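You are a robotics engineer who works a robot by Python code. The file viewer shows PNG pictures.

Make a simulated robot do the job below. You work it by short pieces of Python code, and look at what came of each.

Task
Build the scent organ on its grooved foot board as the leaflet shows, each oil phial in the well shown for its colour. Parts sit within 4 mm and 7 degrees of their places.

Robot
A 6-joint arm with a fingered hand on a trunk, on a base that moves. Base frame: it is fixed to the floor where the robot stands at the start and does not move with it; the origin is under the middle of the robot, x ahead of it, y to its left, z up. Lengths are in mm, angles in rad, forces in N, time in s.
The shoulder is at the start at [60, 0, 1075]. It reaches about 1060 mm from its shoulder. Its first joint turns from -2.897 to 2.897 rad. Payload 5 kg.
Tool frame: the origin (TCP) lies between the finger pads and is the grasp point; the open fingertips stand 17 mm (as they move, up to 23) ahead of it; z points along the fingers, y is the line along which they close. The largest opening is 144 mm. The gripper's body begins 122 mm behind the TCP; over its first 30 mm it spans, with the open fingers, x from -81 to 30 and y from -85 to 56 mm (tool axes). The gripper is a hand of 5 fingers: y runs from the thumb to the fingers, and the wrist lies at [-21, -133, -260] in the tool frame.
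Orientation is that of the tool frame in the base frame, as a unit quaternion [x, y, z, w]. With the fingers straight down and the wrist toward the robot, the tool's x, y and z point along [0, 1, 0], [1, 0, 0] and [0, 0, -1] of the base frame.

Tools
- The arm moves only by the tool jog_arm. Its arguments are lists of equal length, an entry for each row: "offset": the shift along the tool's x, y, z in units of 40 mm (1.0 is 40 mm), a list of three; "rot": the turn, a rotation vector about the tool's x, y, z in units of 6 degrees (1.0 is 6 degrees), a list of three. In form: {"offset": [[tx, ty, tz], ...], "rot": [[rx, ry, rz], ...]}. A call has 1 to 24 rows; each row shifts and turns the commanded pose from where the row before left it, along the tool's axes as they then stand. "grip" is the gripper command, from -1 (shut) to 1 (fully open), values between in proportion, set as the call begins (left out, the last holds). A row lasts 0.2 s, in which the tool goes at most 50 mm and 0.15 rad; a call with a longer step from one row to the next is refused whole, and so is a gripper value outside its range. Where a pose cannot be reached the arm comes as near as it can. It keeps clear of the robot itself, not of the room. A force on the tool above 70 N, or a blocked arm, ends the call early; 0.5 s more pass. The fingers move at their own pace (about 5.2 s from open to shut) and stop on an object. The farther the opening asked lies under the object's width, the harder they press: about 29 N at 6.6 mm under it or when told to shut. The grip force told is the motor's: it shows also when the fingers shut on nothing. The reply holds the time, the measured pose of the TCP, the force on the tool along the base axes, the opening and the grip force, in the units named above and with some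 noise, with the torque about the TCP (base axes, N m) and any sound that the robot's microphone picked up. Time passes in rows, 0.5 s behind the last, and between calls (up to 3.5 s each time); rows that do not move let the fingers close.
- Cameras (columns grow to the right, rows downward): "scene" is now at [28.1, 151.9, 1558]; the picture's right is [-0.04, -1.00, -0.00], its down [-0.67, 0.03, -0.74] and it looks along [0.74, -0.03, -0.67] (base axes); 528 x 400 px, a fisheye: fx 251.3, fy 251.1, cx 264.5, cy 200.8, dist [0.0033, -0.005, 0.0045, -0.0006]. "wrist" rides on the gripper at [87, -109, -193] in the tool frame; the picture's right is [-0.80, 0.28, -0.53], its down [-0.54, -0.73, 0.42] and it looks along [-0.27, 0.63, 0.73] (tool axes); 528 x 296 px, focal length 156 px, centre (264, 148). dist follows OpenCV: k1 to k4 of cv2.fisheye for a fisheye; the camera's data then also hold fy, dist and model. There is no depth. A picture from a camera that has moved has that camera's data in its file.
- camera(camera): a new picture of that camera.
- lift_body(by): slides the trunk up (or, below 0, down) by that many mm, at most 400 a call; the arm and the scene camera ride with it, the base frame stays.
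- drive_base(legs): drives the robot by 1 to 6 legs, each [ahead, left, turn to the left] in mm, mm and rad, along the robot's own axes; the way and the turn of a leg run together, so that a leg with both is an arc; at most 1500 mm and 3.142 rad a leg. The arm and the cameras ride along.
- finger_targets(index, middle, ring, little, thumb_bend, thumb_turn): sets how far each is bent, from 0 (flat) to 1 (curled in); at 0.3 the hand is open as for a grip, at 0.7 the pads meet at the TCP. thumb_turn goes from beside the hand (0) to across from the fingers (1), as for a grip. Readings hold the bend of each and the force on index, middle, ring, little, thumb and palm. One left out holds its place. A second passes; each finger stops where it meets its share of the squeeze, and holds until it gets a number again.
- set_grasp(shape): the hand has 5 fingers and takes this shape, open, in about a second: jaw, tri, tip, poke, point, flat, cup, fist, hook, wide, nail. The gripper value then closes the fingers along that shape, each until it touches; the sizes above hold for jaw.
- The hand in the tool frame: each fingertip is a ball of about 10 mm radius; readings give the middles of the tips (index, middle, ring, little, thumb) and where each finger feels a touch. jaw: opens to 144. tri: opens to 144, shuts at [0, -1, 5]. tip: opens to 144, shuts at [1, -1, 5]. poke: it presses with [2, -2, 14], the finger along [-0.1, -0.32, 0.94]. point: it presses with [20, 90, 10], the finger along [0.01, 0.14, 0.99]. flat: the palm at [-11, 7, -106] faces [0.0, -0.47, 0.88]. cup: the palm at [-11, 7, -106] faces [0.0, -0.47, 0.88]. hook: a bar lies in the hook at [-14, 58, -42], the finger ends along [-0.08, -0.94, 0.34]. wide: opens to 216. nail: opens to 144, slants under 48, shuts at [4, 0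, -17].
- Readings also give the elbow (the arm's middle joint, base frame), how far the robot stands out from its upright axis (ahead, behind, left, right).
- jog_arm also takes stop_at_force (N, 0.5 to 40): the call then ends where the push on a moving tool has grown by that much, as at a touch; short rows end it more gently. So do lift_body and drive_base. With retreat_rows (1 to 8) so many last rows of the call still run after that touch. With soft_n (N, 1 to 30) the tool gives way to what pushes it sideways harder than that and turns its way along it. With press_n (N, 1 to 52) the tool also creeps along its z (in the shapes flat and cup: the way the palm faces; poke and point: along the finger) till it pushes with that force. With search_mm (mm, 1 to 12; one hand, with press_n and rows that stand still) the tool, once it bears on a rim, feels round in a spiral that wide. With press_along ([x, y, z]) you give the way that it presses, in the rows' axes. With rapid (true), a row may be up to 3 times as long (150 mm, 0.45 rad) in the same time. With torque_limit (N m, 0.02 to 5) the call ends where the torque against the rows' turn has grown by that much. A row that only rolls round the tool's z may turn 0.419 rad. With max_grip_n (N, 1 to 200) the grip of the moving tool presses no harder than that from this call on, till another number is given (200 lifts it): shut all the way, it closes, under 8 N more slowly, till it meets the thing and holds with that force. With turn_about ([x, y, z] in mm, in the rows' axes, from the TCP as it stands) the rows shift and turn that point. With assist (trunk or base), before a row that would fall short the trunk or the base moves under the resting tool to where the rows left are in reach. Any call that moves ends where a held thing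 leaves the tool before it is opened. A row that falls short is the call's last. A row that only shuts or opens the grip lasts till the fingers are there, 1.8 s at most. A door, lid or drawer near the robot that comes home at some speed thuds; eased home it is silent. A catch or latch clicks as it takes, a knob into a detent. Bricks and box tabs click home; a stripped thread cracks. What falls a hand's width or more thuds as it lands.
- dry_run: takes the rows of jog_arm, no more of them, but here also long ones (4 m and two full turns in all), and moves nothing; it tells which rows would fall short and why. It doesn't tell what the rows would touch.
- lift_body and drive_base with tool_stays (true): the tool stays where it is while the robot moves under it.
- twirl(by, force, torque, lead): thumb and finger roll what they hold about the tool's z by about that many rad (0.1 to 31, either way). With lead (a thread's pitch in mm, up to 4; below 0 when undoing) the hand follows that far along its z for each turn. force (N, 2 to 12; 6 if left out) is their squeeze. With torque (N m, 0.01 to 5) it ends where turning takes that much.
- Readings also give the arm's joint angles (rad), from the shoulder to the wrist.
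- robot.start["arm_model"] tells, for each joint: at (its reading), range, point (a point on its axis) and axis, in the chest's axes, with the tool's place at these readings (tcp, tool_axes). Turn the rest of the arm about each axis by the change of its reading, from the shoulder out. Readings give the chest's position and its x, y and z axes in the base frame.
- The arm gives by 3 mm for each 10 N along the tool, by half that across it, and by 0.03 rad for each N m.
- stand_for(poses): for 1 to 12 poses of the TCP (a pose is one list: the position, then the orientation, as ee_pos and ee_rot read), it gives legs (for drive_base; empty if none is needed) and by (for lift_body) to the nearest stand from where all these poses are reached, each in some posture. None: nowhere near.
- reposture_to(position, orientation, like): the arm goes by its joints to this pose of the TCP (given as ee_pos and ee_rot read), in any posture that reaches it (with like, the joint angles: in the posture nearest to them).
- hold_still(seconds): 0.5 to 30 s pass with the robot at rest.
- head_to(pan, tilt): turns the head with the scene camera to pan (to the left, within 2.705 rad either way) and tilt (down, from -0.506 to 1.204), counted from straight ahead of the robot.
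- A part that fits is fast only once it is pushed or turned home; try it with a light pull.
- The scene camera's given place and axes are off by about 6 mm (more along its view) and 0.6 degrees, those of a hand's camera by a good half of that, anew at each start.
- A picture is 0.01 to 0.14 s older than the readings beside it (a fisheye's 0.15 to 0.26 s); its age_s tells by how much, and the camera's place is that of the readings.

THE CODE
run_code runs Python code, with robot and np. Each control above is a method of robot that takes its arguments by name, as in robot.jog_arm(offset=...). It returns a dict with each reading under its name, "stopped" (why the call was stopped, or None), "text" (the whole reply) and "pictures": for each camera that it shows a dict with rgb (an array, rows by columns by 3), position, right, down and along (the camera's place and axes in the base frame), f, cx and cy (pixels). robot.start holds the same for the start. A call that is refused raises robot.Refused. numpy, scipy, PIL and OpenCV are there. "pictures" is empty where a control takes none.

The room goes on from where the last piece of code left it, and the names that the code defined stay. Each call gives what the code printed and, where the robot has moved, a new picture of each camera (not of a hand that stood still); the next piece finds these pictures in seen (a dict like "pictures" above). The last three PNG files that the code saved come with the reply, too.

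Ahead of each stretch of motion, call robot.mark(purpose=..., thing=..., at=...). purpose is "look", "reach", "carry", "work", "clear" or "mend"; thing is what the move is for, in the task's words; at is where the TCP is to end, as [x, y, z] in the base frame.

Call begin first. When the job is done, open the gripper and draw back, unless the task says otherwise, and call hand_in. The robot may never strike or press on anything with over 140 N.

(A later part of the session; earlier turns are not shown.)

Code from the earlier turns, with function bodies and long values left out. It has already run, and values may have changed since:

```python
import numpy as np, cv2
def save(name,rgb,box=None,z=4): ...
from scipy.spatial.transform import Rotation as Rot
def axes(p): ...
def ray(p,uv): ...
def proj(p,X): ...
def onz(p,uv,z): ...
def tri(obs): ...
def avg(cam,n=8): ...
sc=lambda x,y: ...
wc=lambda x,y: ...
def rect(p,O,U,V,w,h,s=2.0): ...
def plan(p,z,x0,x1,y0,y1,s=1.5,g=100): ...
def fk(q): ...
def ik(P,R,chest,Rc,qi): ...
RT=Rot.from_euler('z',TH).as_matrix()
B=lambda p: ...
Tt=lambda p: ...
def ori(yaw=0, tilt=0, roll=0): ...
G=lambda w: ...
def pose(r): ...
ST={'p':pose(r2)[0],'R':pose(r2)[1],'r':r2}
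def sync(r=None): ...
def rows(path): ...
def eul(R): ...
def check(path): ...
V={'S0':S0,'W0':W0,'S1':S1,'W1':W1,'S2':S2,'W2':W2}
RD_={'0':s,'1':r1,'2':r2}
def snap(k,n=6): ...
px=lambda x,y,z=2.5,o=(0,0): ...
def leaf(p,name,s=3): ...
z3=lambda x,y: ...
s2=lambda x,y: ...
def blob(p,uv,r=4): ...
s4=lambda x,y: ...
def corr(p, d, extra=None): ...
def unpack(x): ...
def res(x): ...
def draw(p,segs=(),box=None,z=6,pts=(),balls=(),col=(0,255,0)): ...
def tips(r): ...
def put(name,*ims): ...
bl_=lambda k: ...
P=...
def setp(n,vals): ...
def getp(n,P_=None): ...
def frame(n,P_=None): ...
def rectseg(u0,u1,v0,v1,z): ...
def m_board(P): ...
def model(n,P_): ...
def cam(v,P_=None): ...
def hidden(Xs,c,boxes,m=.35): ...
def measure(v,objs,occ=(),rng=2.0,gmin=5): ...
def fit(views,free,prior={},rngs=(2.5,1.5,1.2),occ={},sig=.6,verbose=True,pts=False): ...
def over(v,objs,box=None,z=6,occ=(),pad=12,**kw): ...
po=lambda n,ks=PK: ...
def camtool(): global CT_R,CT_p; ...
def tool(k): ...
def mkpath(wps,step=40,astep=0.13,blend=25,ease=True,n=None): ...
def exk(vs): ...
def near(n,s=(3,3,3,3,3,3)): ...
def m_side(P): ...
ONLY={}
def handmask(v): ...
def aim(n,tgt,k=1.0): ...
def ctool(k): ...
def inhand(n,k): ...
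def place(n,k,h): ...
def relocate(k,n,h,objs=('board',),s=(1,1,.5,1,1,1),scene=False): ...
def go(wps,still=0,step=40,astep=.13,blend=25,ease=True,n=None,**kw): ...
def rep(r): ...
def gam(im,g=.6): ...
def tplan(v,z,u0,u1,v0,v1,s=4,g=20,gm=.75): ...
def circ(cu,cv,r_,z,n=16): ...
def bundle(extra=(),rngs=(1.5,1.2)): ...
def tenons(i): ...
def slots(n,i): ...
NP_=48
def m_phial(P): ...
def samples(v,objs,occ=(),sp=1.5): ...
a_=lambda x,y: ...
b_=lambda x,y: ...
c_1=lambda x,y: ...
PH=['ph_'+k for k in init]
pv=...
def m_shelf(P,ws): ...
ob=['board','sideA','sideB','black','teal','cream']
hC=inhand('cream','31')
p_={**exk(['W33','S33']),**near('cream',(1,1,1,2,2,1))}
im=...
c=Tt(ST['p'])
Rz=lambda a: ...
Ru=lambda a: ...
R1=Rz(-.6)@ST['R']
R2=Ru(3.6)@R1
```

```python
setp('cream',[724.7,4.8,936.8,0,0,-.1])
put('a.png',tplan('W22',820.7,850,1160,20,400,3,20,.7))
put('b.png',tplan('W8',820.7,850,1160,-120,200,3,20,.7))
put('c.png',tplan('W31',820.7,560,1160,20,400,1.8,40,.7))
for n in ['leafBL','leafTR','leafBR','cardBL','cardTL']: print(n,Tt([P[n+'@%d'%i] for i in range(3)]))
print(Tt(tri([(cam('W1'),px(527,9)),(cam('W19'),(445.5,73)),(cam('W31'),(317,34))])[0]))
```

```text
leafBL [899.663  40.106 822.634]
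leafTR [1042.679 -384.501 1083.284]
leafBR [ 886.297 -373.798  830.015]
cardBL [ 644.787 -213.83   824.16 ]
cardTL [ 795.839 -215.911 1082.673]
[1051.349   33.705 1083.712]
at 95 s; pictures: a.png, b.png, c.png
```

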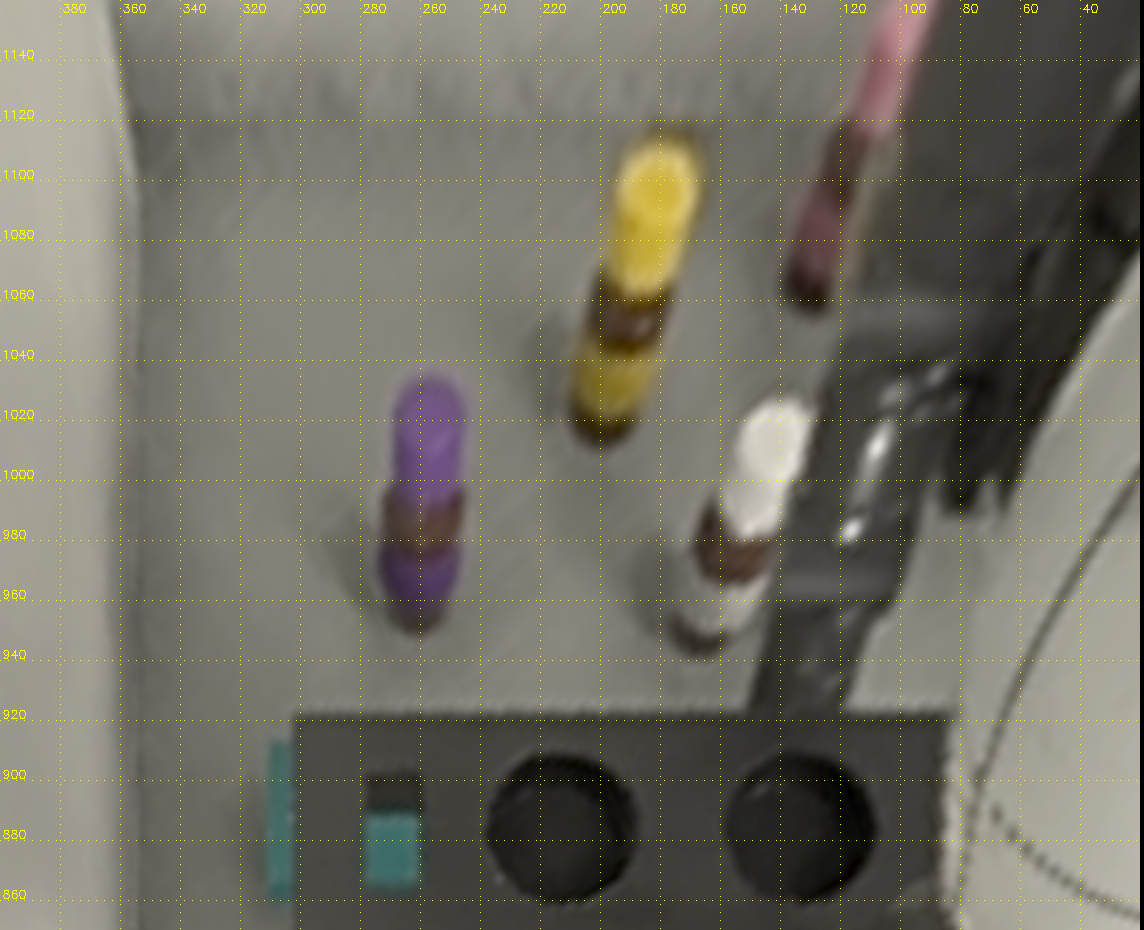

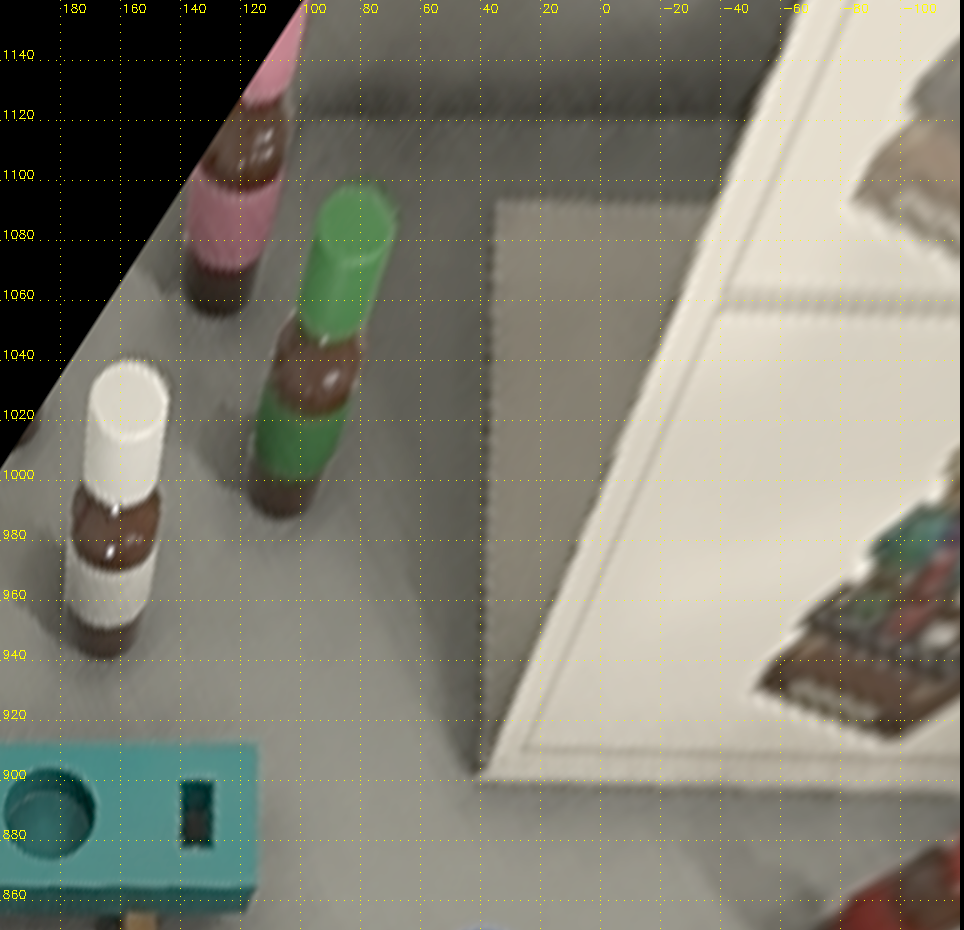

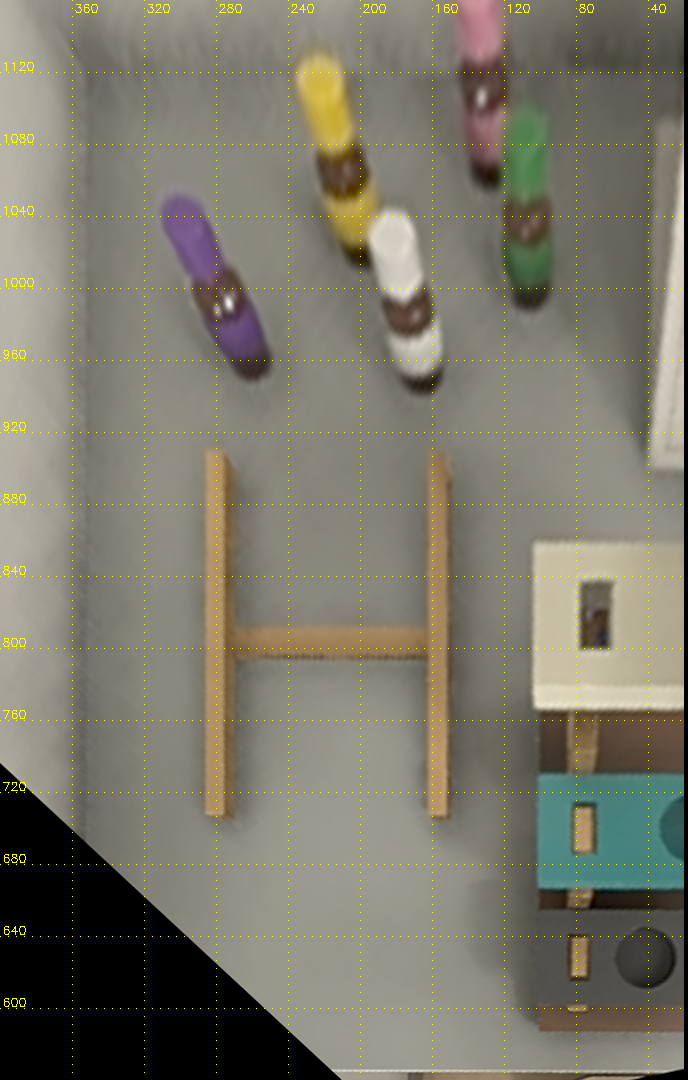

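```python
def handsph(w):
    yt=w/2+10; S=[]
    def ch(*L):
        for a,b in zip(L[:-1],L[1:]): S.extend(np.linspace(a,b,4))
    ch((0,yt,5,10),(4,yt+14,-12,10.5),(9,30+.8*yt,-38,11),(18,42,-95,16))
    ch((-10,42,-95,16),(-11,30,-32,14),(-12,-2,-45,12),(-12,-5,-70,10))
    ch((-38,40,-98,16),(-37,25,-42,13),(-36,-5,-55,12),(-35,-10,-79,10))
    ch((-66,30,-105,16),(-58,18,-55,13),(-54,-8,-66,12),(-50,-11,-88,10))
    for x in (-58,-24,10): ch((x,25,-112,24),(x,-40,-155,24))
    ch((0,-yt,4,10),(0,-yt-14,-24,13),(0,-34-.5*yt,-68,22),(0,-42,-115,28))
    ch((-21,-55,-165,38),(-21,-91,-204,52),(-21,-133,-260,80))
    ch((87,-112,-198,24),(20,-100,-195,14))
    return np.array(S)
def boxd(X,o,R,a,b):
    x=(X-o)@R; q=np.maximum(a-x,x-b); return np.linalg.norm(np.maximum(q,0),axis=1)+np.minimum(q.max(1),0)
def lbox(bl,tl,yaw):
    up=np.array(tl,float)-bl; H=np.linalg.norm(up); up/=H; rt=np.array([np.sin(np.radians(yaw)),-np.cos(np.radians(yaw)),0]); rt-=up*(rt@up); rt/=np.linalg.norm(rt)
    return np.array(bl,float),np.array([rt,up,np.cross(rt,up)]).T,np.array([0,0,-4.]),np.array([420,H,1.])
LEAF={'scent':lbox([899.7,40.1,821],[1048,36,1084],-1.5),'card':lbox([644.8,-213.8,821],[796,-215,1083],-.5)}
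def clear(p,R,w=34,skip=(),held=None):
    S=handsph(w); Rt=RT.T@R; X_=S[:,:3]@Rt.T+p; rr=S[:,3]
    if held is not None: X_=np.vstack([X_,p+np.outer([0,15,30,46],[0,0,-1.])]); rr=np.r_[rr,[11,13,13,14]]
    d={'back':(1120-X_[:,0]-rr).min(),'left':(353-X_[:,1]-rr).min()}
    for k,b in LEAF.items(): d[k]=(boxd(X_,*b)-rr).min()
    for n in ['black','teal','cream']: d[n]=(boxd(X_,*model(n,P)[1][0])-rr).min()
    for n in PH:
        if n in skip or n==held: continue
        o=frame(n)[0]; q=np.c_[np.linalg.norm(X_[:,:2]-o[:2],axis=1)-12,X_[:,2]-o[2]-60]; d[n]=(np.linalg.norm(np.maximum(q,0),axis=1)+np.minimum(q.max(1),0)-rr).min()
    return sorted([(round(float(x),1),k) for k,x in d.items()])
def ori2(yaw,roll,tilt=2):
    return ori(yaw,tilt,roll)
def gpose(n,R,dz=52):
    return frame(n)[0]+[0,0,dz]-Tt(R@np.array([0,0,4.8]))
r=ST['r']; CH=np.array(r['chest position']); RC=np.array(r['chest axes']).T
cand={'ph_white':[(0,0),(0,-10),(0,-20),(-15,-10)],'ph_green':[(0,-20),(0,-28),(0,-35),(15,-25),(-20,-30)],'ph_red':[(0,0),(0,-10),(0,-20)],'ph_purple':[(0,10),(0,20),(20,0),(30,0),(40,0),(35,-5)],
'ph_pink':[(-50,0),(-60,5),(-70,15),(-80,20),(-40,0),(-30,-10),(30,-20),(40,-30),(50,-30),(60,-35),(45,-40)],'ph_yellow':[(0,0),(0,-10),(10,-10),(20,-20)],'ph_blue':[(0,0),(-30,0),(-45,0),(-45,-15),(-60,-20),(-30,-20),(45,0),(60,0),(45,15)]}
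for n,L in cand.items():
    for y,ro in L:
        R=ori2(y,ro); p=gpose(n,R); q,e,pts=ik(B(p),R,CH,RC,[-.3,.5,0,1.5,-.6,.7,.4])
        print(n,(y,ro),clear(p,R,34,[n])[:3],'up',min(clear(p+[0,0,h],R,34,[n])[0] for h in (30,60,90)),q.round(2),round(e,1))
```

```text
ph_white (0, 0) [(21.6, 'ph_yellow'), (32.8, 'ph_green'), (46.9, 'scent')] up (38.4, 'ph_yellow') [-0.28  0.56  0.    1.34 -0.49  0.7   0.3 ] 0.0
ph_white (0, -10) [(19.4, 'ph_yellow'), (41.0, 'ph_green'), (42.5, 'left')] up (37.5, 'ph_yellow') [-0.35  0.6   0.    1.28 -0.77  0.84  0.39] 0.0
ph_white (0, -20) [(12.3, 'left'), (16.1, 'ph_yellow'), (41.5, 'ph_green')] up (12.3, 'left') [-0.41  0.66  0.    1.2  -0.99  1.    0.41] 0.0
ph_white (-15, -10) [(16.0, 'left'), (25.7, 'ph_yellow'), (34.4, 'ph_green')] up (16.0, 'left') [-0.39  0.68  0.    1.15 -0.96  1.09  0.61] 0.0
ph_green (0, -20) [(8.3, 'ph_pink'), (29.2, 'ph_white'), (29.2, 'scent')] up (21.5, 'scent') [-0.3   0.74  0.    1.07 -0.91  0.97  0.26] 0.0
ph_green (0, -28) [(6.9, 'ph_pink'), (23.6, 'ph_white'), (39.8, 'scent')] up (28.2, 'ph_pink') [-0.35  0.79  0.    1.01 -1.09  1.08  0.27] 0.0
ph_green (0, -35) [(5.0, 'ph_pink'), (18.5, 'ph_white'), (32.9, 'left')] up (27.1, 'ph_pink') [-0.39  0.85  0.    0.96 -1.23  1.18  0.25] 0.0
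ph_green (15, -25) [(9.3, 'ph_pink'), (35.1, 'ph_white'), (35.5, 'scent')] up (28.1, 'ph_pink') [-0.29  0.67  0.    1.21 -0.83  0.75  0.09] 0.0
ph_green (-20, -30) [(9.8, 'ph_pink'), (12.0, 'left'), (14.2, 'ph_white')] up (12.0, 'left') [-0.39  1.2   0.    0.31 -1.33  1.71  0.09] 0.0
ph_red (0, 0) [(25.2, 'cream'), (33.9, 'scent'), (55.4, 'card')] up (35.3, 'cream') [ 0.15  0.21  0.    1.84  0.11  0.49 -0.46] 0.0
ph_red (0, -10) [(25.1, 'cream'), (33.5, 'scent'), (81.1, 'teal')] up (35.0, 'cream') [ 0.06  0.2   0.    1.86 -0.38  0.47 -0.03] 0.0
ph_red (0, -20) [(24.8, 'cream'), (32.8, 'scent'), (80.0, 'teal')] up (34.0, 'cream') [-0.03  0.21  0.    1.87 -0.85  0.54  0.34] 0.0
ph_purple (0, 10) [(17.5, 'left'), (31.1, 'ph_yellow'), (34.9, 'ph_white')] up (17.5, 'left') [-0.35  0.64  0.    1.24 -0.33  0.67  0.34] 0.0
ph_purple (0, 20) [(21.9, 'ph_white'), (23.5, 'ph_yellow'), (55.6, 'left')] up (47.5, 'ph_yellow') [-0.28  0.61  0.    1.32  0.05  0.54  0.12] 0.0
ph_purple (20, 0) [(26.9, 'left'), (38.3, 'ph_yellow'), (57.2, 'ph_white')] up (26.9, 'left') [-0.34  0.68  0.    1.15 -0.18  0.73 -0.2 ] 0.0
ph_purple (30, 0) [(40.4, 'ph_yellow'), (41.1, 'left'), (56.6, 'ph_white')] up (41.1, 'left') [-0.3   0.7   0.    1.11  0.02  0.78 -0.55] 0.0
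ph_purple (40, 0) [(37.4, 'left'), (42.4, 'ph_yellow'), (49.8, 'ph_white')] up (37.4, 'left') [-0.27  0.75  0.    1.04  0.16  0.88 -0.86] 0.0
ph_purple (35, -5) [(32.0, 'left'), (47.1, 'ph_yellow'), (55.3, 'ph_white')] up (32.0, 'left') [-0.32  0.7   0.    1.12 -0.01  0.76 -0.63] 0.0
ph_pink (-50, 0) [(-1.0, 'back'), (23.2, 'ph_yellow'), (24.1, 'scent')] up (-1.0, 'back') [-0.32  1.23  0.    0.21 -1.12  1.61  0.73] 22.5
ph_pink (-60, 5) [(10.3, 'back'), (18.0, 'scent'), (22.3, 'ph_yellow')] up (10.3, 'back') [-0.33  1.24  0.    0.21 -1.16  1.67  0.91] 22.3
ph_pink (-70, 15) [(15.9, 'scent'), (21.4, 'ph_yellow'), (23.3, 'ph_green')] up (16.6, 'scent') [-0.34  1.25  0.    0.21 -1.2   1.69  1.14] 9.3
ph_pink (-80, 20) [(14.1, 'ph_green'), (21.3, 'ph_yellow'), (25.8, 'left')] up (25.2, 'scent') [-0.36  1.26  0.    0.21 -1.28  1.75  1.33] 11.0
ph_pink (-40, 0) [(-3.6, 'back'), (25.9, 'scent'), (26.0, 'ph_yellow')] up (-3.6, 'back') [-0.3   1.23  0.    0.21 -1.03  1.54  0.59] 11.3
ph_pink (-30, -10) [(-13.5, 'back'), (26.8, 'ph_yellow'), (33.2, 'ph_green')] up (-13.5, 'back') [-0.32  1.23  0.    0.21 -1.06  1.52  0.39] 20.5
ph_pink (30, -20) [(3.1, 'back'), (10.7, 'ph_green'), (43.7, 'scent')] up (3.1, 'back') [-0.2   0.89  0.    0.83 -0.31  0.79 -0.58] 0.0
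ph_pink (40, -30) [(8.4, 'ph_green'), (15.8, 'back'), (46.1, 'ph_yellow')] up (15.8, 'back') [-0.22  0.8   0.    1.01 -0.29  0.58 -0.7 ] 0.0
ph_pink (50, -30) [(10.3, 'ph_green'), (15.2, 'back'), (39.0, 'ph_yellow')] up (15.2, 'back') [-0.17  0.79  0.    1.03  0.05  0.58 -1.15] 0.0
ph_pink (60, -35) [(12.0, 'ph_green'), (21.5, 'back'), (27.9, 'ph_yellow')] up (21.5, 'back') [-0.15  0.75  0.    1.12  0.35  0.52 -1.58] 0.0
ph_pink (45, -40) [(5.3, 'ph_green'), (24.1, 'back'), (32.6, 'ph_yellow')] up (24.1, 'back') [-0.25  0.74  0.    1.18 -0.5   0.37 -0.54] 0.0
ph_yellow (0, 0) [(23.8, 'ph_white'), (35.0, 'ph_pink'), (35.8, 'back')] up (35.8, 'back') [-0.3   0.83  0.    0.9  -0.5   0.9   0.19] 0.0
ph_yellow (0, -10) [(9.8, 'left'), (26.8, 'ph_white'), (35.7, 'back')] up (9.8, 'left') [-0.36  0.9   0.    0.78 -0.75  1.05  0.21] 0.0
ph_yellow (10, -10) [(22.0, 'ph_white'), (32.2, 'left'), (39.3, 'back')] up (32.2, 'left') [-0.33  0.85  0.    0.87 -0.58  0.92  0.02] 0.0
ph_yellow (20, -20) [(19.3, 'ph_white'), (28.9, 'left'), (46.3, 'ph_purple')] up (28.9, 'left') [-0.36  0.82  0.    0.93 -0.65  0.84 -0.09] 0.0
ph_blue (0, 0) [(-12.1, 'cream'), (43.9, 'teal'), (79.2, 'scent')] up (-1.6, 'cream') [-0.17  0.11  0.    1.97 -0.4   0.47  0.28] 0.0
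ph_blue (-30, 0) [(-6.9, 'cream'), (49.8, 'teal'), (75.9, 'scent')] up (3.6, 'cream') [-0.32  0.18  0.    1.88 -0.99  0.87  1.11] 0.0
ph_blue (-45, 0) [(0.9, 'cream'), (57.2, 'teal'), (79.6, 'scent')] up (10.6, 'cream') [-0.37  0.25  0.    1.79 -1.09  1.12  1.27] 0.0
ph_blue (-45, -15) [(18.8, 'cream'), (66.4, 'left'), (67.6, 'teal')] up (19.8, 'cream') [-0.42  0.43  0.    1.55 -1.2   1.47  0.99] 0.0
ph_blue (-60, -20) [(23.0, 'cream'), (42.7, 'left'), (77.0, 'scent')] up (32.6, 'cream') [-0.42  0.61  0.    1.29 -1.3   1.86  0.9 ] 0.0
ph_blue (-30, -20) [(10.0, 'cream'), (59.4, 'teal'), (67.3, 'left')] up (11.2, 'cream') [-0.43  0.38  0.    1.64 -1.21  1.32  0.86] 0.0
ph_blue (45, 0) [(0.4, 'cream'), (57.1, 'teal'), (79.4, 'scent')] up (10.2, 'cream') [ 0.03  0.24  0.    1.8   0.52  0.86 -1.52] 0.0
ph_blue (60, 0) [(10.3, 'cream'), (66.5, 'teal'), (76.0, 'scent')] up (19.1, 'cream') [ 0.07  0.33  0.    1.68  0.47  1.11 -1.82] 0.0
ph_blue (45, 15) [(12.8, 'cream'), (52.0, 'card'), (62.2, 'scent')] up (17.6, 'cream') [ 0.12  0.39  0.    1.63  0.5   1.18 -1.56] 0.0
at 95 s; pictures: none, as the robot has not moved
```

```python
def go(wps,still=0,step=40,astep=.13,blend=25,ease=True,lead=0,**kw):
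    path=mkpath(wps,step,astep,blend,ease) if wps else []
    path=[(ST['p'],ST['R'])]*lead+path
    off,ro=rows(path)
    for i in range(lead): off[i]=[0,0,0]; ro[i]=[0,0,0]
    off+=[[0,0,0]]*still; ro+=[[0,0,0]]*still
    assert len(off)<=24,len(off)
    p0=ST['p']; r=robot.jog_arm(offset=off,rot=ro,**kw); ST['r']=r
    if path: ST['p'],ST['R']=path[-1]
    st=r['stopped'] or ''
    if "row's line" in st and path:
        i=min(int(st.split('row ')[1].split(':')[0])-1,len(path)-1); a=path[i-1][0] if i else p0; d=path[i][0]-a; d/=np.linalg.norm(d)+1e-9
        ST['p']=a+d*((np.array(r['ee_pos'])-a)@d); ST['R']=path[i][1]
    elif st or 'press_n' in kw or 'soft_n' in kw: sync(r)
    rep(r)
    return r
def pathclear(wps,w=32,skip=(),held=None,step=40,astep=.13,blend=25,show=False):
    path=mkpath(wps,step/3,astep/3,blend,False); best={}
    for p,R in path:
        for d,k in clear(Tt(p),R,w,skip,held):
            if k not in best or d<best[k][0]: best[k]=(d,Tt(p).round().tolist())
    print(sorted([(d,k,p) for k,(d,p) in best.items()])[:4])
    q=np.array(ST['r']['joint angles']); mx=0; me=0; m5=9
    for p,R in path[2::3]+path[-1:]:
        q2,e,_=ik(p,R,CH,RC,q); mx=max(mx,np.abs(q2-q).max()); me=max(me,e); m5=min(m5,q2[5]); q=q2
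    print('rows',len(path)//3,'max dq',round(mx,2),'err',round(me,1),'min q5',round(m5,2),q.round(2))
END=[.7,.45,.25,.12]
robot.mark(purpose="clear",thing="cream shelf",at=B([726,8,972]).round().tolist())
r=go([],still=1,grip=G(54)); assert r['width']>48
r=go([([726,8,972],None)],ease=([.25,.5],[]),step=40); snap('35')
Rw=ori(0,2.5,-5); g=gpose('ph_white',Rw); off=np.array([-2,1.5,1.2])
wp=[([790,50,980],None),(g+off+[0,0,80],Rw),(g+off+[0,0,24],None)]
pathclear(wp,skip=['ph_white'])
robot.mark(purpose="reach",thing="white oil phial",at=B(g).round().tolist())
r=go(wp,grip=G(32),ease=([.5],END),still=1); snap('36')
p_={**exk(['W35']),**near('cream',(.5,.5,.5,.3,.3,.3))}; fit({'W35':ob},list(p_),p_,rngs=(1.5,1.2)); slots('cream',2)
put('a.png',gam(over('W36',PH[:3],z=7,pad=20,balls=bl_('36')),.8))
put('b.png',gam(draw(cam('W35'),box=(110,120,320,296),z=6),.8))
```

```text
t 96.2 TCP [725.1   6.3 936. ] ypr [-1.46  3.26  3.25] cmd [724.4   7.1 936.5] [-1.54  3.27  3.37] F [-0.2  0.1  0.5] T [0.01 0.01 0.02] w 54.3 gf 0.1
   ff [0.0, 0.0, 0.0, 0.0, 0.0, 0.1] tips [[0.1, 37.1, 5.4], [-12.2, -3.6, -68.5], [0.3, -39.4, 3.7]] q [-0.005, -0.197, 0.0, 2.15, -0.093, 0.562, -0.126]
   > mean force: [-0.07, 0.04, 0.18]
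t 97.3 TCP [726.9   6.8 969.9] ypr [-1.46  3.26  3.25] cmd [726.   8. 972.] [-1.54  3.27  3.37] F [ 1.1  0.4 -0.3] T [0.02 0.02 0.02] w 54.3 gf 0.1
   ff [0.1, 0.1, 0.1, 0.0, 0.0, 0.0] tips [[0.1, 37.1, 5.4], [-13.3, -4.5, -67.4], [0.3, -39.4, 3.7]] q [-0.009, -0.22, 0.0, 2.082, -0.133, 0.667, -0.14]
[(22.0, 'cream', [737.0, 15.0, 973.0]), (36.2, 'ph_yellow', [950.0, 167.0, 904.0]), (47.2, 'ph_green', [950.0, 167.0, 904.0]), (53.6, 'teal', [737.0, 15.0, 973.0])]
rows 8 max dq 0.16 err 0.0 min q5 0.67 [-0.32  0.55  0.    1.29 -0.64  0.81  0.33]
t 101.0 TCP [952.9 166.2 903.4] ypr [ 0.13  2.63 -5.12] cmd [949.8 167.5 903.6] [ 0.   2.5 -5. ] F [0.4 0.1 0. ] T [0.02 0.01 0.04] w 36.4 gf 0.1
   ff [0.1, 0.1, 0.0, 0.1, 0.0, 0.0] tips [[6.6, 24.8, 5.7], [-18.7, -5.2, -67.1], [-0.5, -26.8, 5.0]] q [-0.318, 0.552, 0.0, 1.288, -0.639, 0.81, 0.325]
{'W35/board': (82, 0.1), 'W35/sideA': (53, 0.41), 'W35/sideB': (79, 0.59), 'W35/black': (359, 0.12), 'W35/teal': (347, 0.11), 'W35/cream': (188, 0.1)}
cream.u=724.92(0.22) cream.v=4.65(0.15) cream.z=936.98(0.38) cream.ru=0.07(0.26) cream.rv=0.02(0.28) cream.rz=-0.11(0.17)
slot bottom minus tenon top  L [ -0.17   0.31 -12.61]  R [  0.88  -0.21 -12.8 ]
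at 101 s; pictures: scene, wrist, a.png, b.png
```

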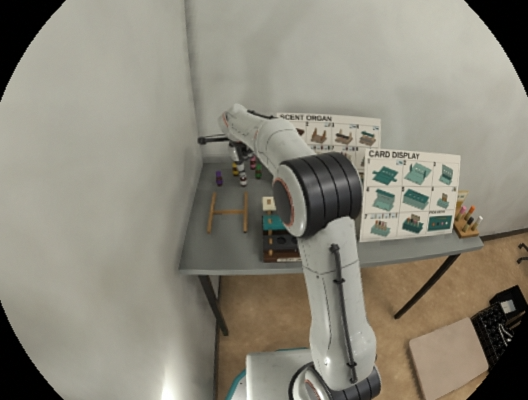

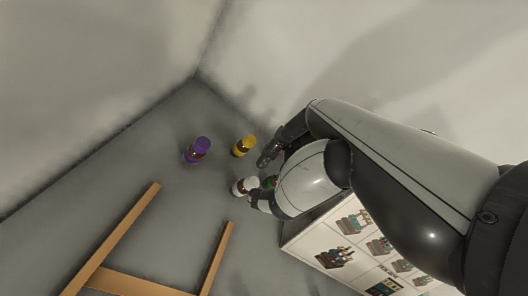

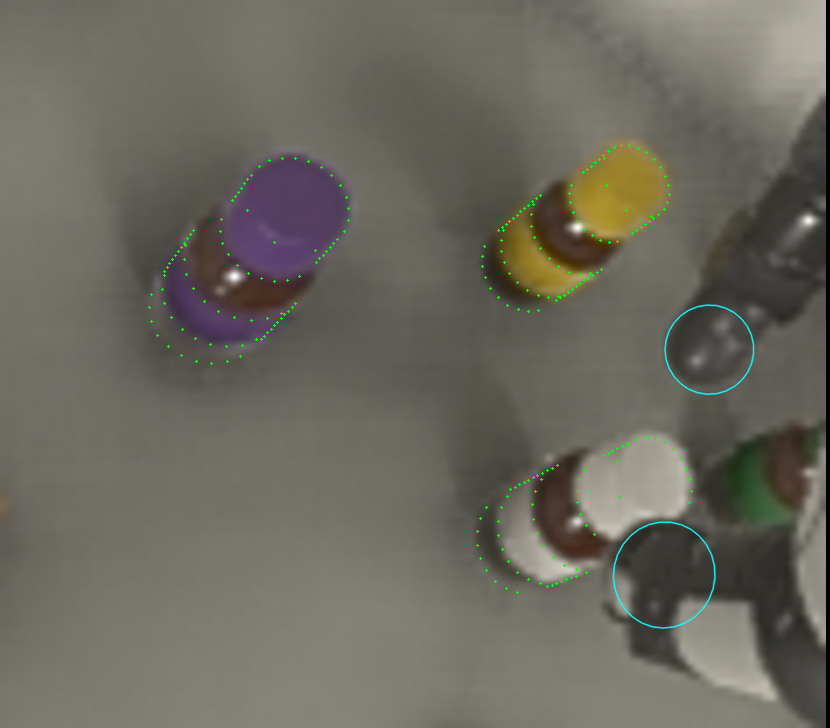

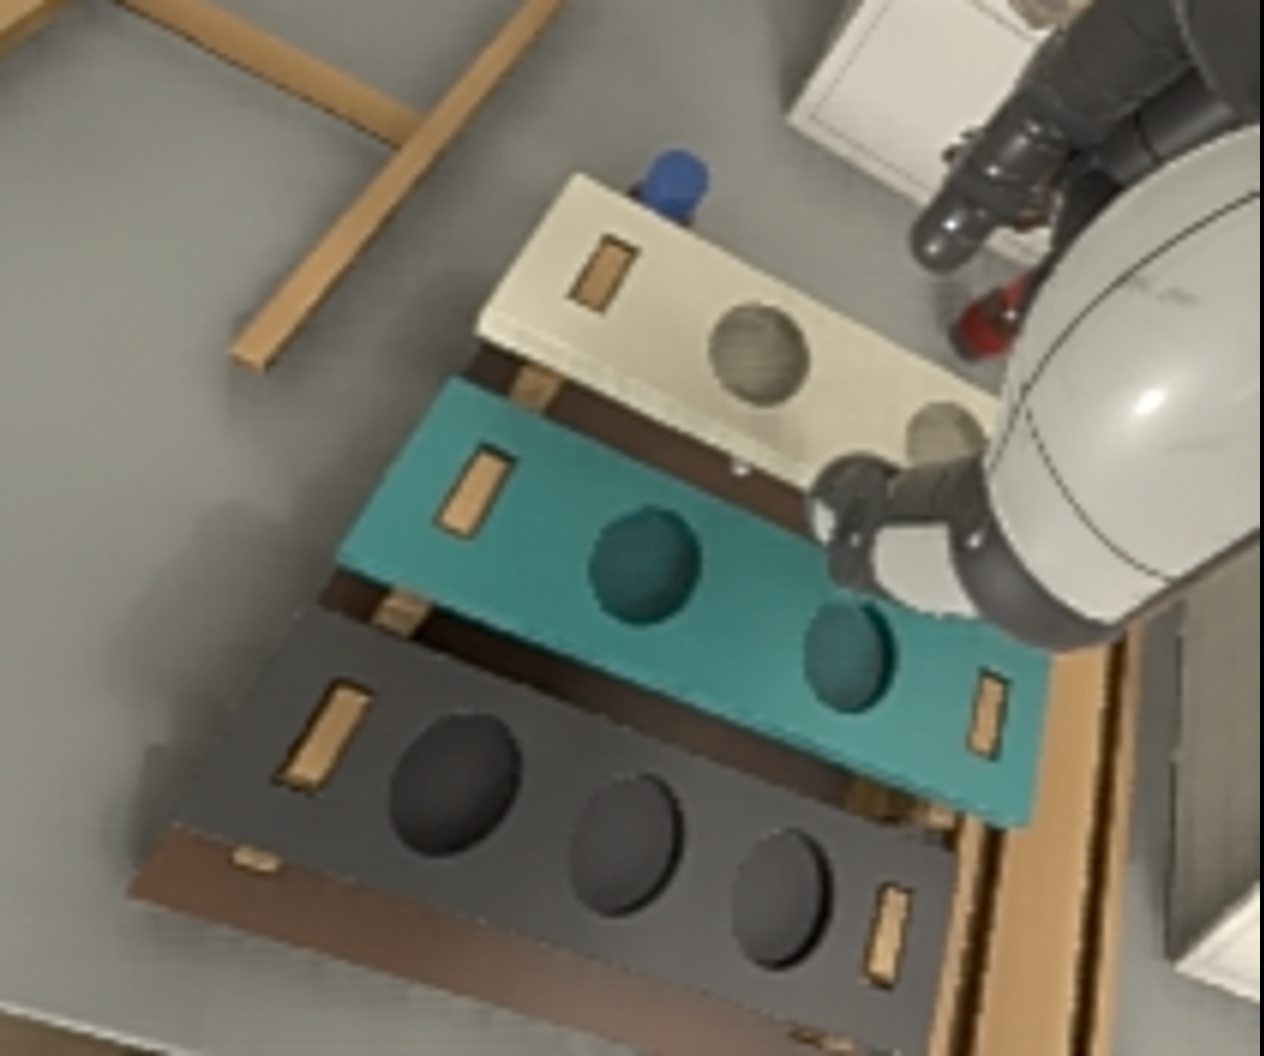

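```python
def refine(k,ns,others=()):
    pv['W'+k]=list(ns); views={v:[n for n in o if n in ns] for v,o in pv.items()}; views={v:o for v,o in views.items() if o}; views['W'+k]=list(ns)+list(others)
    p_=exk(['W'+k])
    fit(views,list(p_)+sum([po(n,['u','v','z']) for n in ns],[]),p_,rngs=(1.5,1.2),verbose=False)
    for n in ns: print(n,getp(n)[:3].round(1),end='; ')
    print('ctool',ctool(k)[0].round(1),'ee',Tt(RD_[k]['ee_pos']).round(1))
refine('36',PH[:3])
g=gpose('ph_white',Rw); cur=(ctool('36')[0]+Tt(r['ee_pos']))/2; print(g,cur)
r=go([(Tt(ST['p'])+g-cur,None)],step=12,ease=([.5],[.5,.25]),still=1); snap('37',4)
print([t.round(1) for t in tips(r)])
put('a.png',gam(over('W37',PH[:3],z=7,pad=20,balls=bl_('37')),.8))
```

```text
ph_purple [961.3 261.  820.4]; ph_yellow [1022.9  198.4  820.9]; ph_white [952.3 165.6 821.4]; ctool [951.8 166.3 902.3] ee [952.9 166.2 903.4]
[952.073 165.989 878.157] [952.361 166.262 902.869]
t 102.2 TCP [951.9 164.8 878.6] ypr [ 0.13  2.63 -5.12] cmd [949.5 167.2 878.9] [-0.   2.5 -5. ] F [-0.1 -1.1  0.9] T [0.   0.02 0.01] w 37.7 gf 0.1
   ff [0.0, 0.0, 0.0, 0.1, 0.0, 0.0] tips [[8.7, 26.4, 5.7], [-19.8, -6.2, -66.6], [-0.5, -26.8, 5.0]] q [-0.316, 0.562, 0.0, 1.332, -0.653, 0.752, 0.377]
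[array([978.5, 173. , 873.4]), array([942.6, 151. , 946.3]), array([937.9, 135.6, 958.9]), array([936.2, 121.1, 969.4]), array([925.4, 163.7, 872.4])]
at 102 s; pictures: scene, wrist, a.png
```

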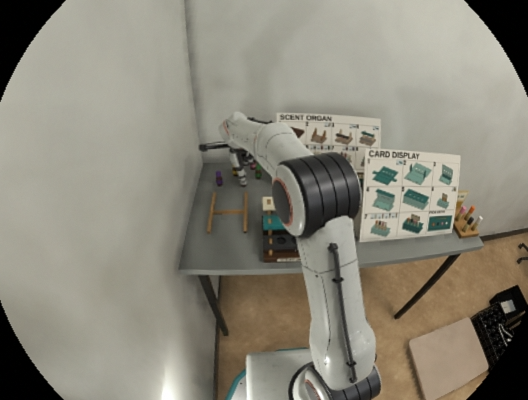

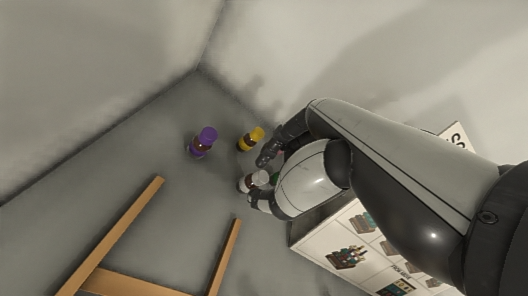

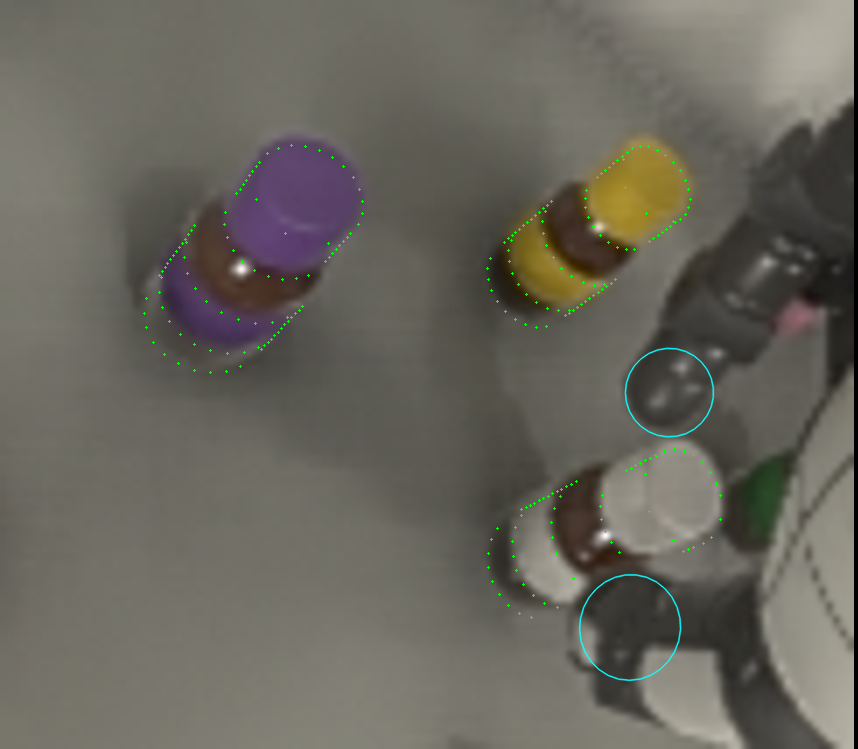

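```python
refine('37',PH[:3])
r=go([],still=2,grip=-1,max_grip_n=7.5); snap('38',6)
print([t.round(1) for t in tips(r)],r['bend'])
put('a.png',gam(over('W38',PH[:3],z=7,pad=20,balls=bl_('38')),.8))
```

```text
ph_purple [961.3 261.  820.4]; ph_yellow [1022.9  198.3  820.9]; ph_white [952.5 165.6 821.2]; ctool [950.2 165.6 878.4] ee [951.9 164.8 878.6]
t 107.1 TCP [951.8 165.1 878.5] ypr [ 0.13  2.63 -5.12] cmd [949.5 167.2 878.9] [-0.   2.5 -5. ] F [-1.  -0.5  0.5] T [0.02 0.01 0.  ] w 29.7 gf 7.2
   ff [2.5, 0.0, 0.0, 0.0, 2.6, 0.0] tips [[2.5, 34.8, 4.7], [-14.0, -4.8, -82.3], [-0.2, -2.3, 1.5]] q [-0.318, 0.562, 0.0, 1.332, -0.653, 0.752, 0.379]
   > mean force: [-0.18, 0.01, 0.04]
   > touch: [[0.6, 28.0, 3.2], -, -, -, [-0.1, 5.4, 5.4]]
[array([986.7, 167.2, 875.2]), array([943.2, 158.5, 961.4]), array([939.5, 137.5, 973.4]), array([938.7, 120.9, 981.6]), array([949.5, 164.7, 876.9])] [0.56, 1.0, 1.0, 1.0, 0.73, 1.0]
at 107 s; pictures: scene, wrist, a.png
```

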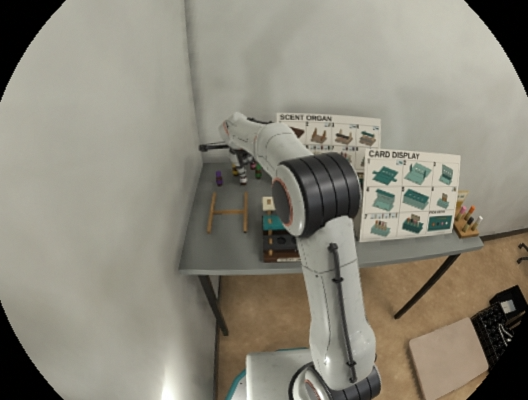

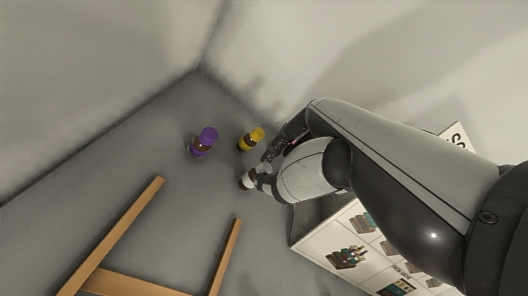

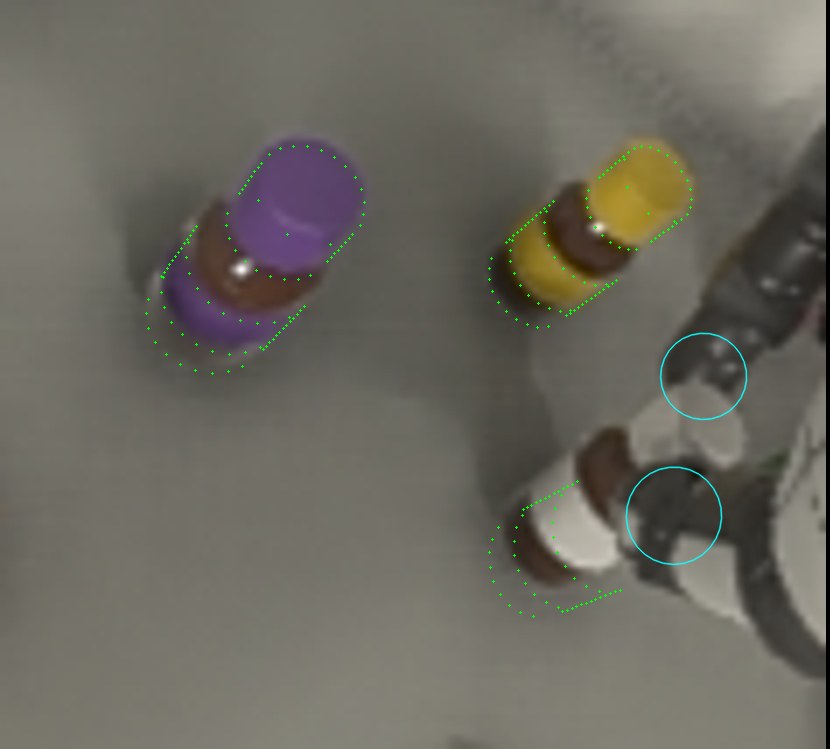

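```python
V['W38']=avg('wrist',16); V['S38']=avg('scene',16)
for i in range(6): P['W38:e%d'%i]=0
p_=exk(['W38']); fit({'W38':PH[:2]},list(p_),p_,verbose=False,rngs=(2.5,2,1.5))
setp('ph_t',[957,165.6,823,0,11,0])
p_=near('ph_t',(6,3,1.5,4,6,.01)); fit({'W38':['ph_t']},list(p_),p_,rngs=(2.5,2,1.5,1.2))
put('a.png',gam(over('W38',['ph_t'],box=(228,115,320,205),z=11),.7))
put('b.png',gam(draw(cam('S38'),box=(222,140,272,195),z=16,segs=model('ph_t',P)[0][:NP_*5:2]),.7))
put('c.png',*[gam(draw(cam('W'+k),box=(245,105,320,185),z=6),.5) for k in ['34','37','38']])
for k in ['19','21','22','26','27','30','31','35','36','37','38']: print(k,RD_[k]['width'],RD_[k]['bend'],RD_[k]['fingertips'])
```

```text
{'W38/ph_t': (44, 0.11)}
ph_t.u=957.23(0.82) ph_t.v=165.95(0.70) ph_t.z=823.45(1.38) ph_t.ru=0.73(1.04) ph_t.rv=12.57(1.75) ph_t.rz=0.00(0.01)
19 45.6 [0.56, 0.93, 0.95, 0.96, 0.57, 1.0] [[1.2, 33.1, 5.5], [-13.1, -5.0, -66.7], [-34.7, -10.0, -78.0], [-51.5, -11.4, -87.7], [-0.2, -35.3, 4.2]]
21 38.3 [0.59, 0.98, 0.99, 1.0, 0.6, 1.0] [[-0.2, 28.7, 4.7], [-12.0, -4.4, -76.9], [-34.7, -9.9, -86.1], [-50.7, -9.8, -94.7], [-0.3, -29.5, 4.1]]
22 38.3 [0.59, 1.0, 1.0, 1.0, 0.6, 1.0] [[-0.3, 29.4, 4.5], [-12.1, -3.0, -83.5], [-35.7, -6.1, -92.5], [-52.0, -7.7, -100.0], [-0.3, -29.5, 4.1]]
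26 56.1 [0.54, 0.93, 0.95, 0.96, 0.54, 1.0] [[-0.2, 38.1, 6.0], [-11.9, -5.1, -67.5], [-35.0, -9.9, -78.6], [-52.5, -12.7, -88.1], [-0.5, -39.1, 4.1]]
27 39.0 [0.6, 1.0, 1.0, 1.0, 0.58, 1.0] [[0.5, 27.1, 4.3], [-12.5, -2.9, -83.5], [-36.0, -5.8, -94.0], [-52.6, -8.2, -100.8], [-0.5, -32.3, 4.9]]
30 57.9 [0.53, 0.93, 0.95, 0.96, 0.53, 1.0] [[0.3, 39.1, 6.5], [-13.1, -6.2, -66.9], [-34.7, -10.8, -78.4], [-51.7, -11.9, -88.5], [-0.3, -40.3, 3.8]]
31 37.3 [0.6, 1.0, 1.0, 1.0, 0.59, 1.0] [[-0.5, 27.5, 6.4], [-12.0, -3.4, -83.1], [-35.0, -6.6, -93.0], [-52.3, -7.9, -99.6], [-1.8, -31.0, 4.1]]
35 54.3 [0.54, 0.93, 0.95, 0.96, 0.54, 1.0] [[0.1, 37.1, 5.4], [-13.3, -4.5, -67.4], [-35.3, -10.5, -79.4], [-52.0, -12.6, -87.8], [0.3, -39.4, 3.7]]
36 36.4 [0.62, 0.93, 0.95, 0.96, 0.61, 1.0] [[6.6, 24.8, 5.7], [-18.7, -5.2, -67.1], [-35.1, -9.6, -77.8], [-51.6, -11.6, -87.2], [-0.5, -26.8, 5.0]]
37 37.7 [0.61, 0.93, 0.95, 0.96, 0.61, 1.0] [[8.7, 26.4, 5.7], [-19.8, -6.2, -66.6], [-36.2, -10.4, -77.9], [-51.6, -11.6, -87.2], [-0.5, -26.8, 5.0]]
38 29.7 [0.56, 1.0, 1.0, 1.0, 0.73, 1.0] [[2.5, 34.8, 4.7], [-14.0, -4.8, -82.3], [-36.0, -8.0, -92.5], [-53.2, -8.4, -99.2], [-0.2, -2.3, 1.5]]
at 107 s; pictures: a.png, b.png, c.png
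```

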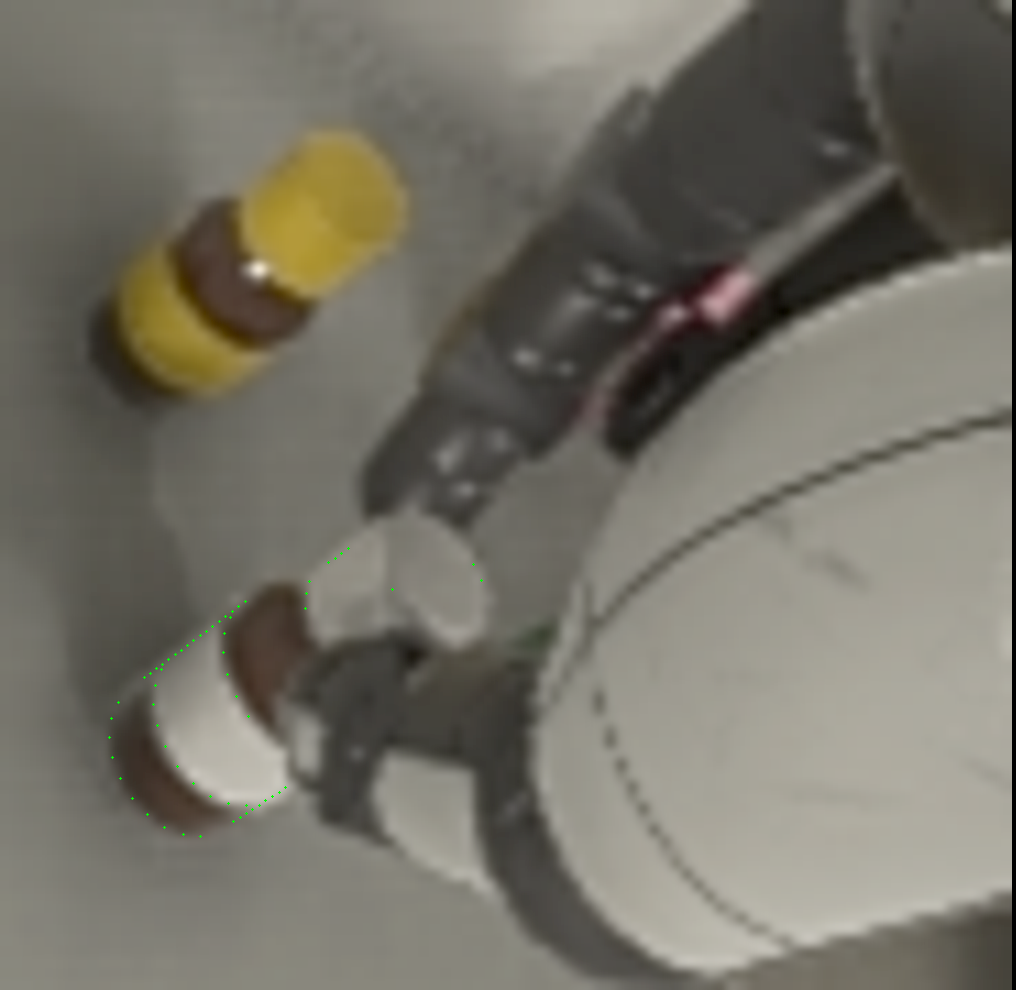

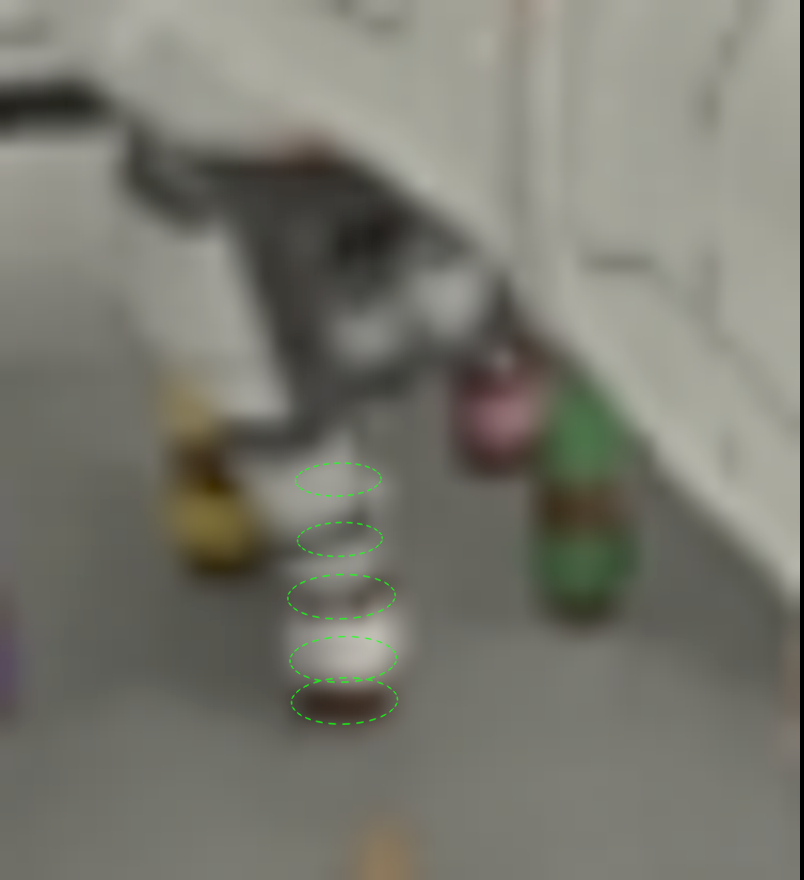

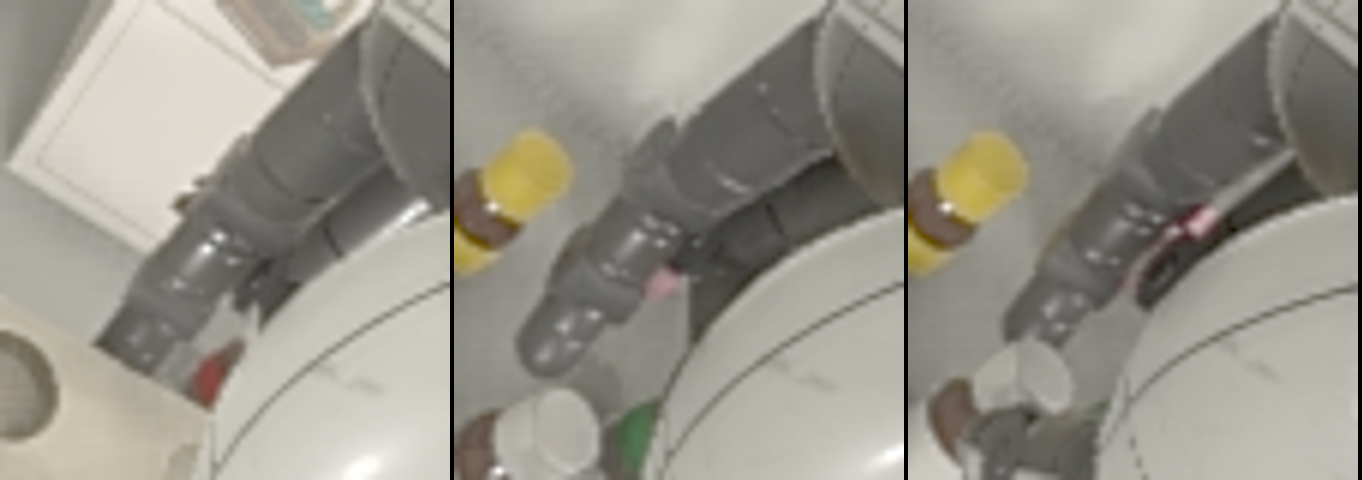

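```python
robot.mark(purpose="mend",thing="white oil phial",at=B([955,166,878]).round().tolist())
r=go([],still=2,grip=G(57)); snap('39',8)
p_=exk(['W39']); fit({'W39':PH[:2]},list(p_),p_,verbose=False,rngs=(2.5,2,1.5))
setp('ph_white',[957,165.8,821,0,0,0])
p_=near('ph_white',(4,4,.3,.05,.05,.01)); fit({'W39':['ph_white']},list(p_),p_,rngs=(2.5,2,1.5,1.2))
print(ctool('39')[0],[t.round(1) for t in tips(r)],r['bend'])
put('a.png',gam(over('W39',PH[:3],z=7,pad=20,balls=bl_('39')),.8))
```

```text
t 109.5 TCP [951.9 165.1 878.5] ypr [ 0.13  2.63 -5.12] cmd [949.5 167.2 878.9] [-0.   2.5 -5. ] F [-0.5 -0.3 -0.5] T [-0.   -0.01  0.  ] w 56.5 gf 0.0
   ff [0.1, 0.0, 0.0, 0.1, 0.1, 0.1] tips [[-0.6, 39.2, 6.0], [-13.2, -5.7, -66.9], [0.4, -40.4, 4.6]] q [-0.318, 0.562, 0.0, 1.332, -0.653, 0.752, 0.379]
   > mean force: [-0.05, 0.08, 0.46]
{'W39/ph_white': (65, 0.16)}
ph_white.u=955.52(0.27) ph_white.v=165.92(0.26) ph_white.z=821.03(0.30) ph_white.ru=0.00(0.05) ph_white.rv=0.00(0.05) ph_white.rz=0.00(0.01)
[950.388 165.986 878.022] [array([991.3, 164. , 874.4]), array([943.1, 157.9, 946. ]), array([937.9, 137.1, 958.8]), array([935.7, 120.6, 970.5]), array([911.7, 165. , 872. ])] [0.53, 0.93, 0.95, 0.96, 0.55, 1.0]
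at 110 s; pictures: scene, wrist, a.png
```

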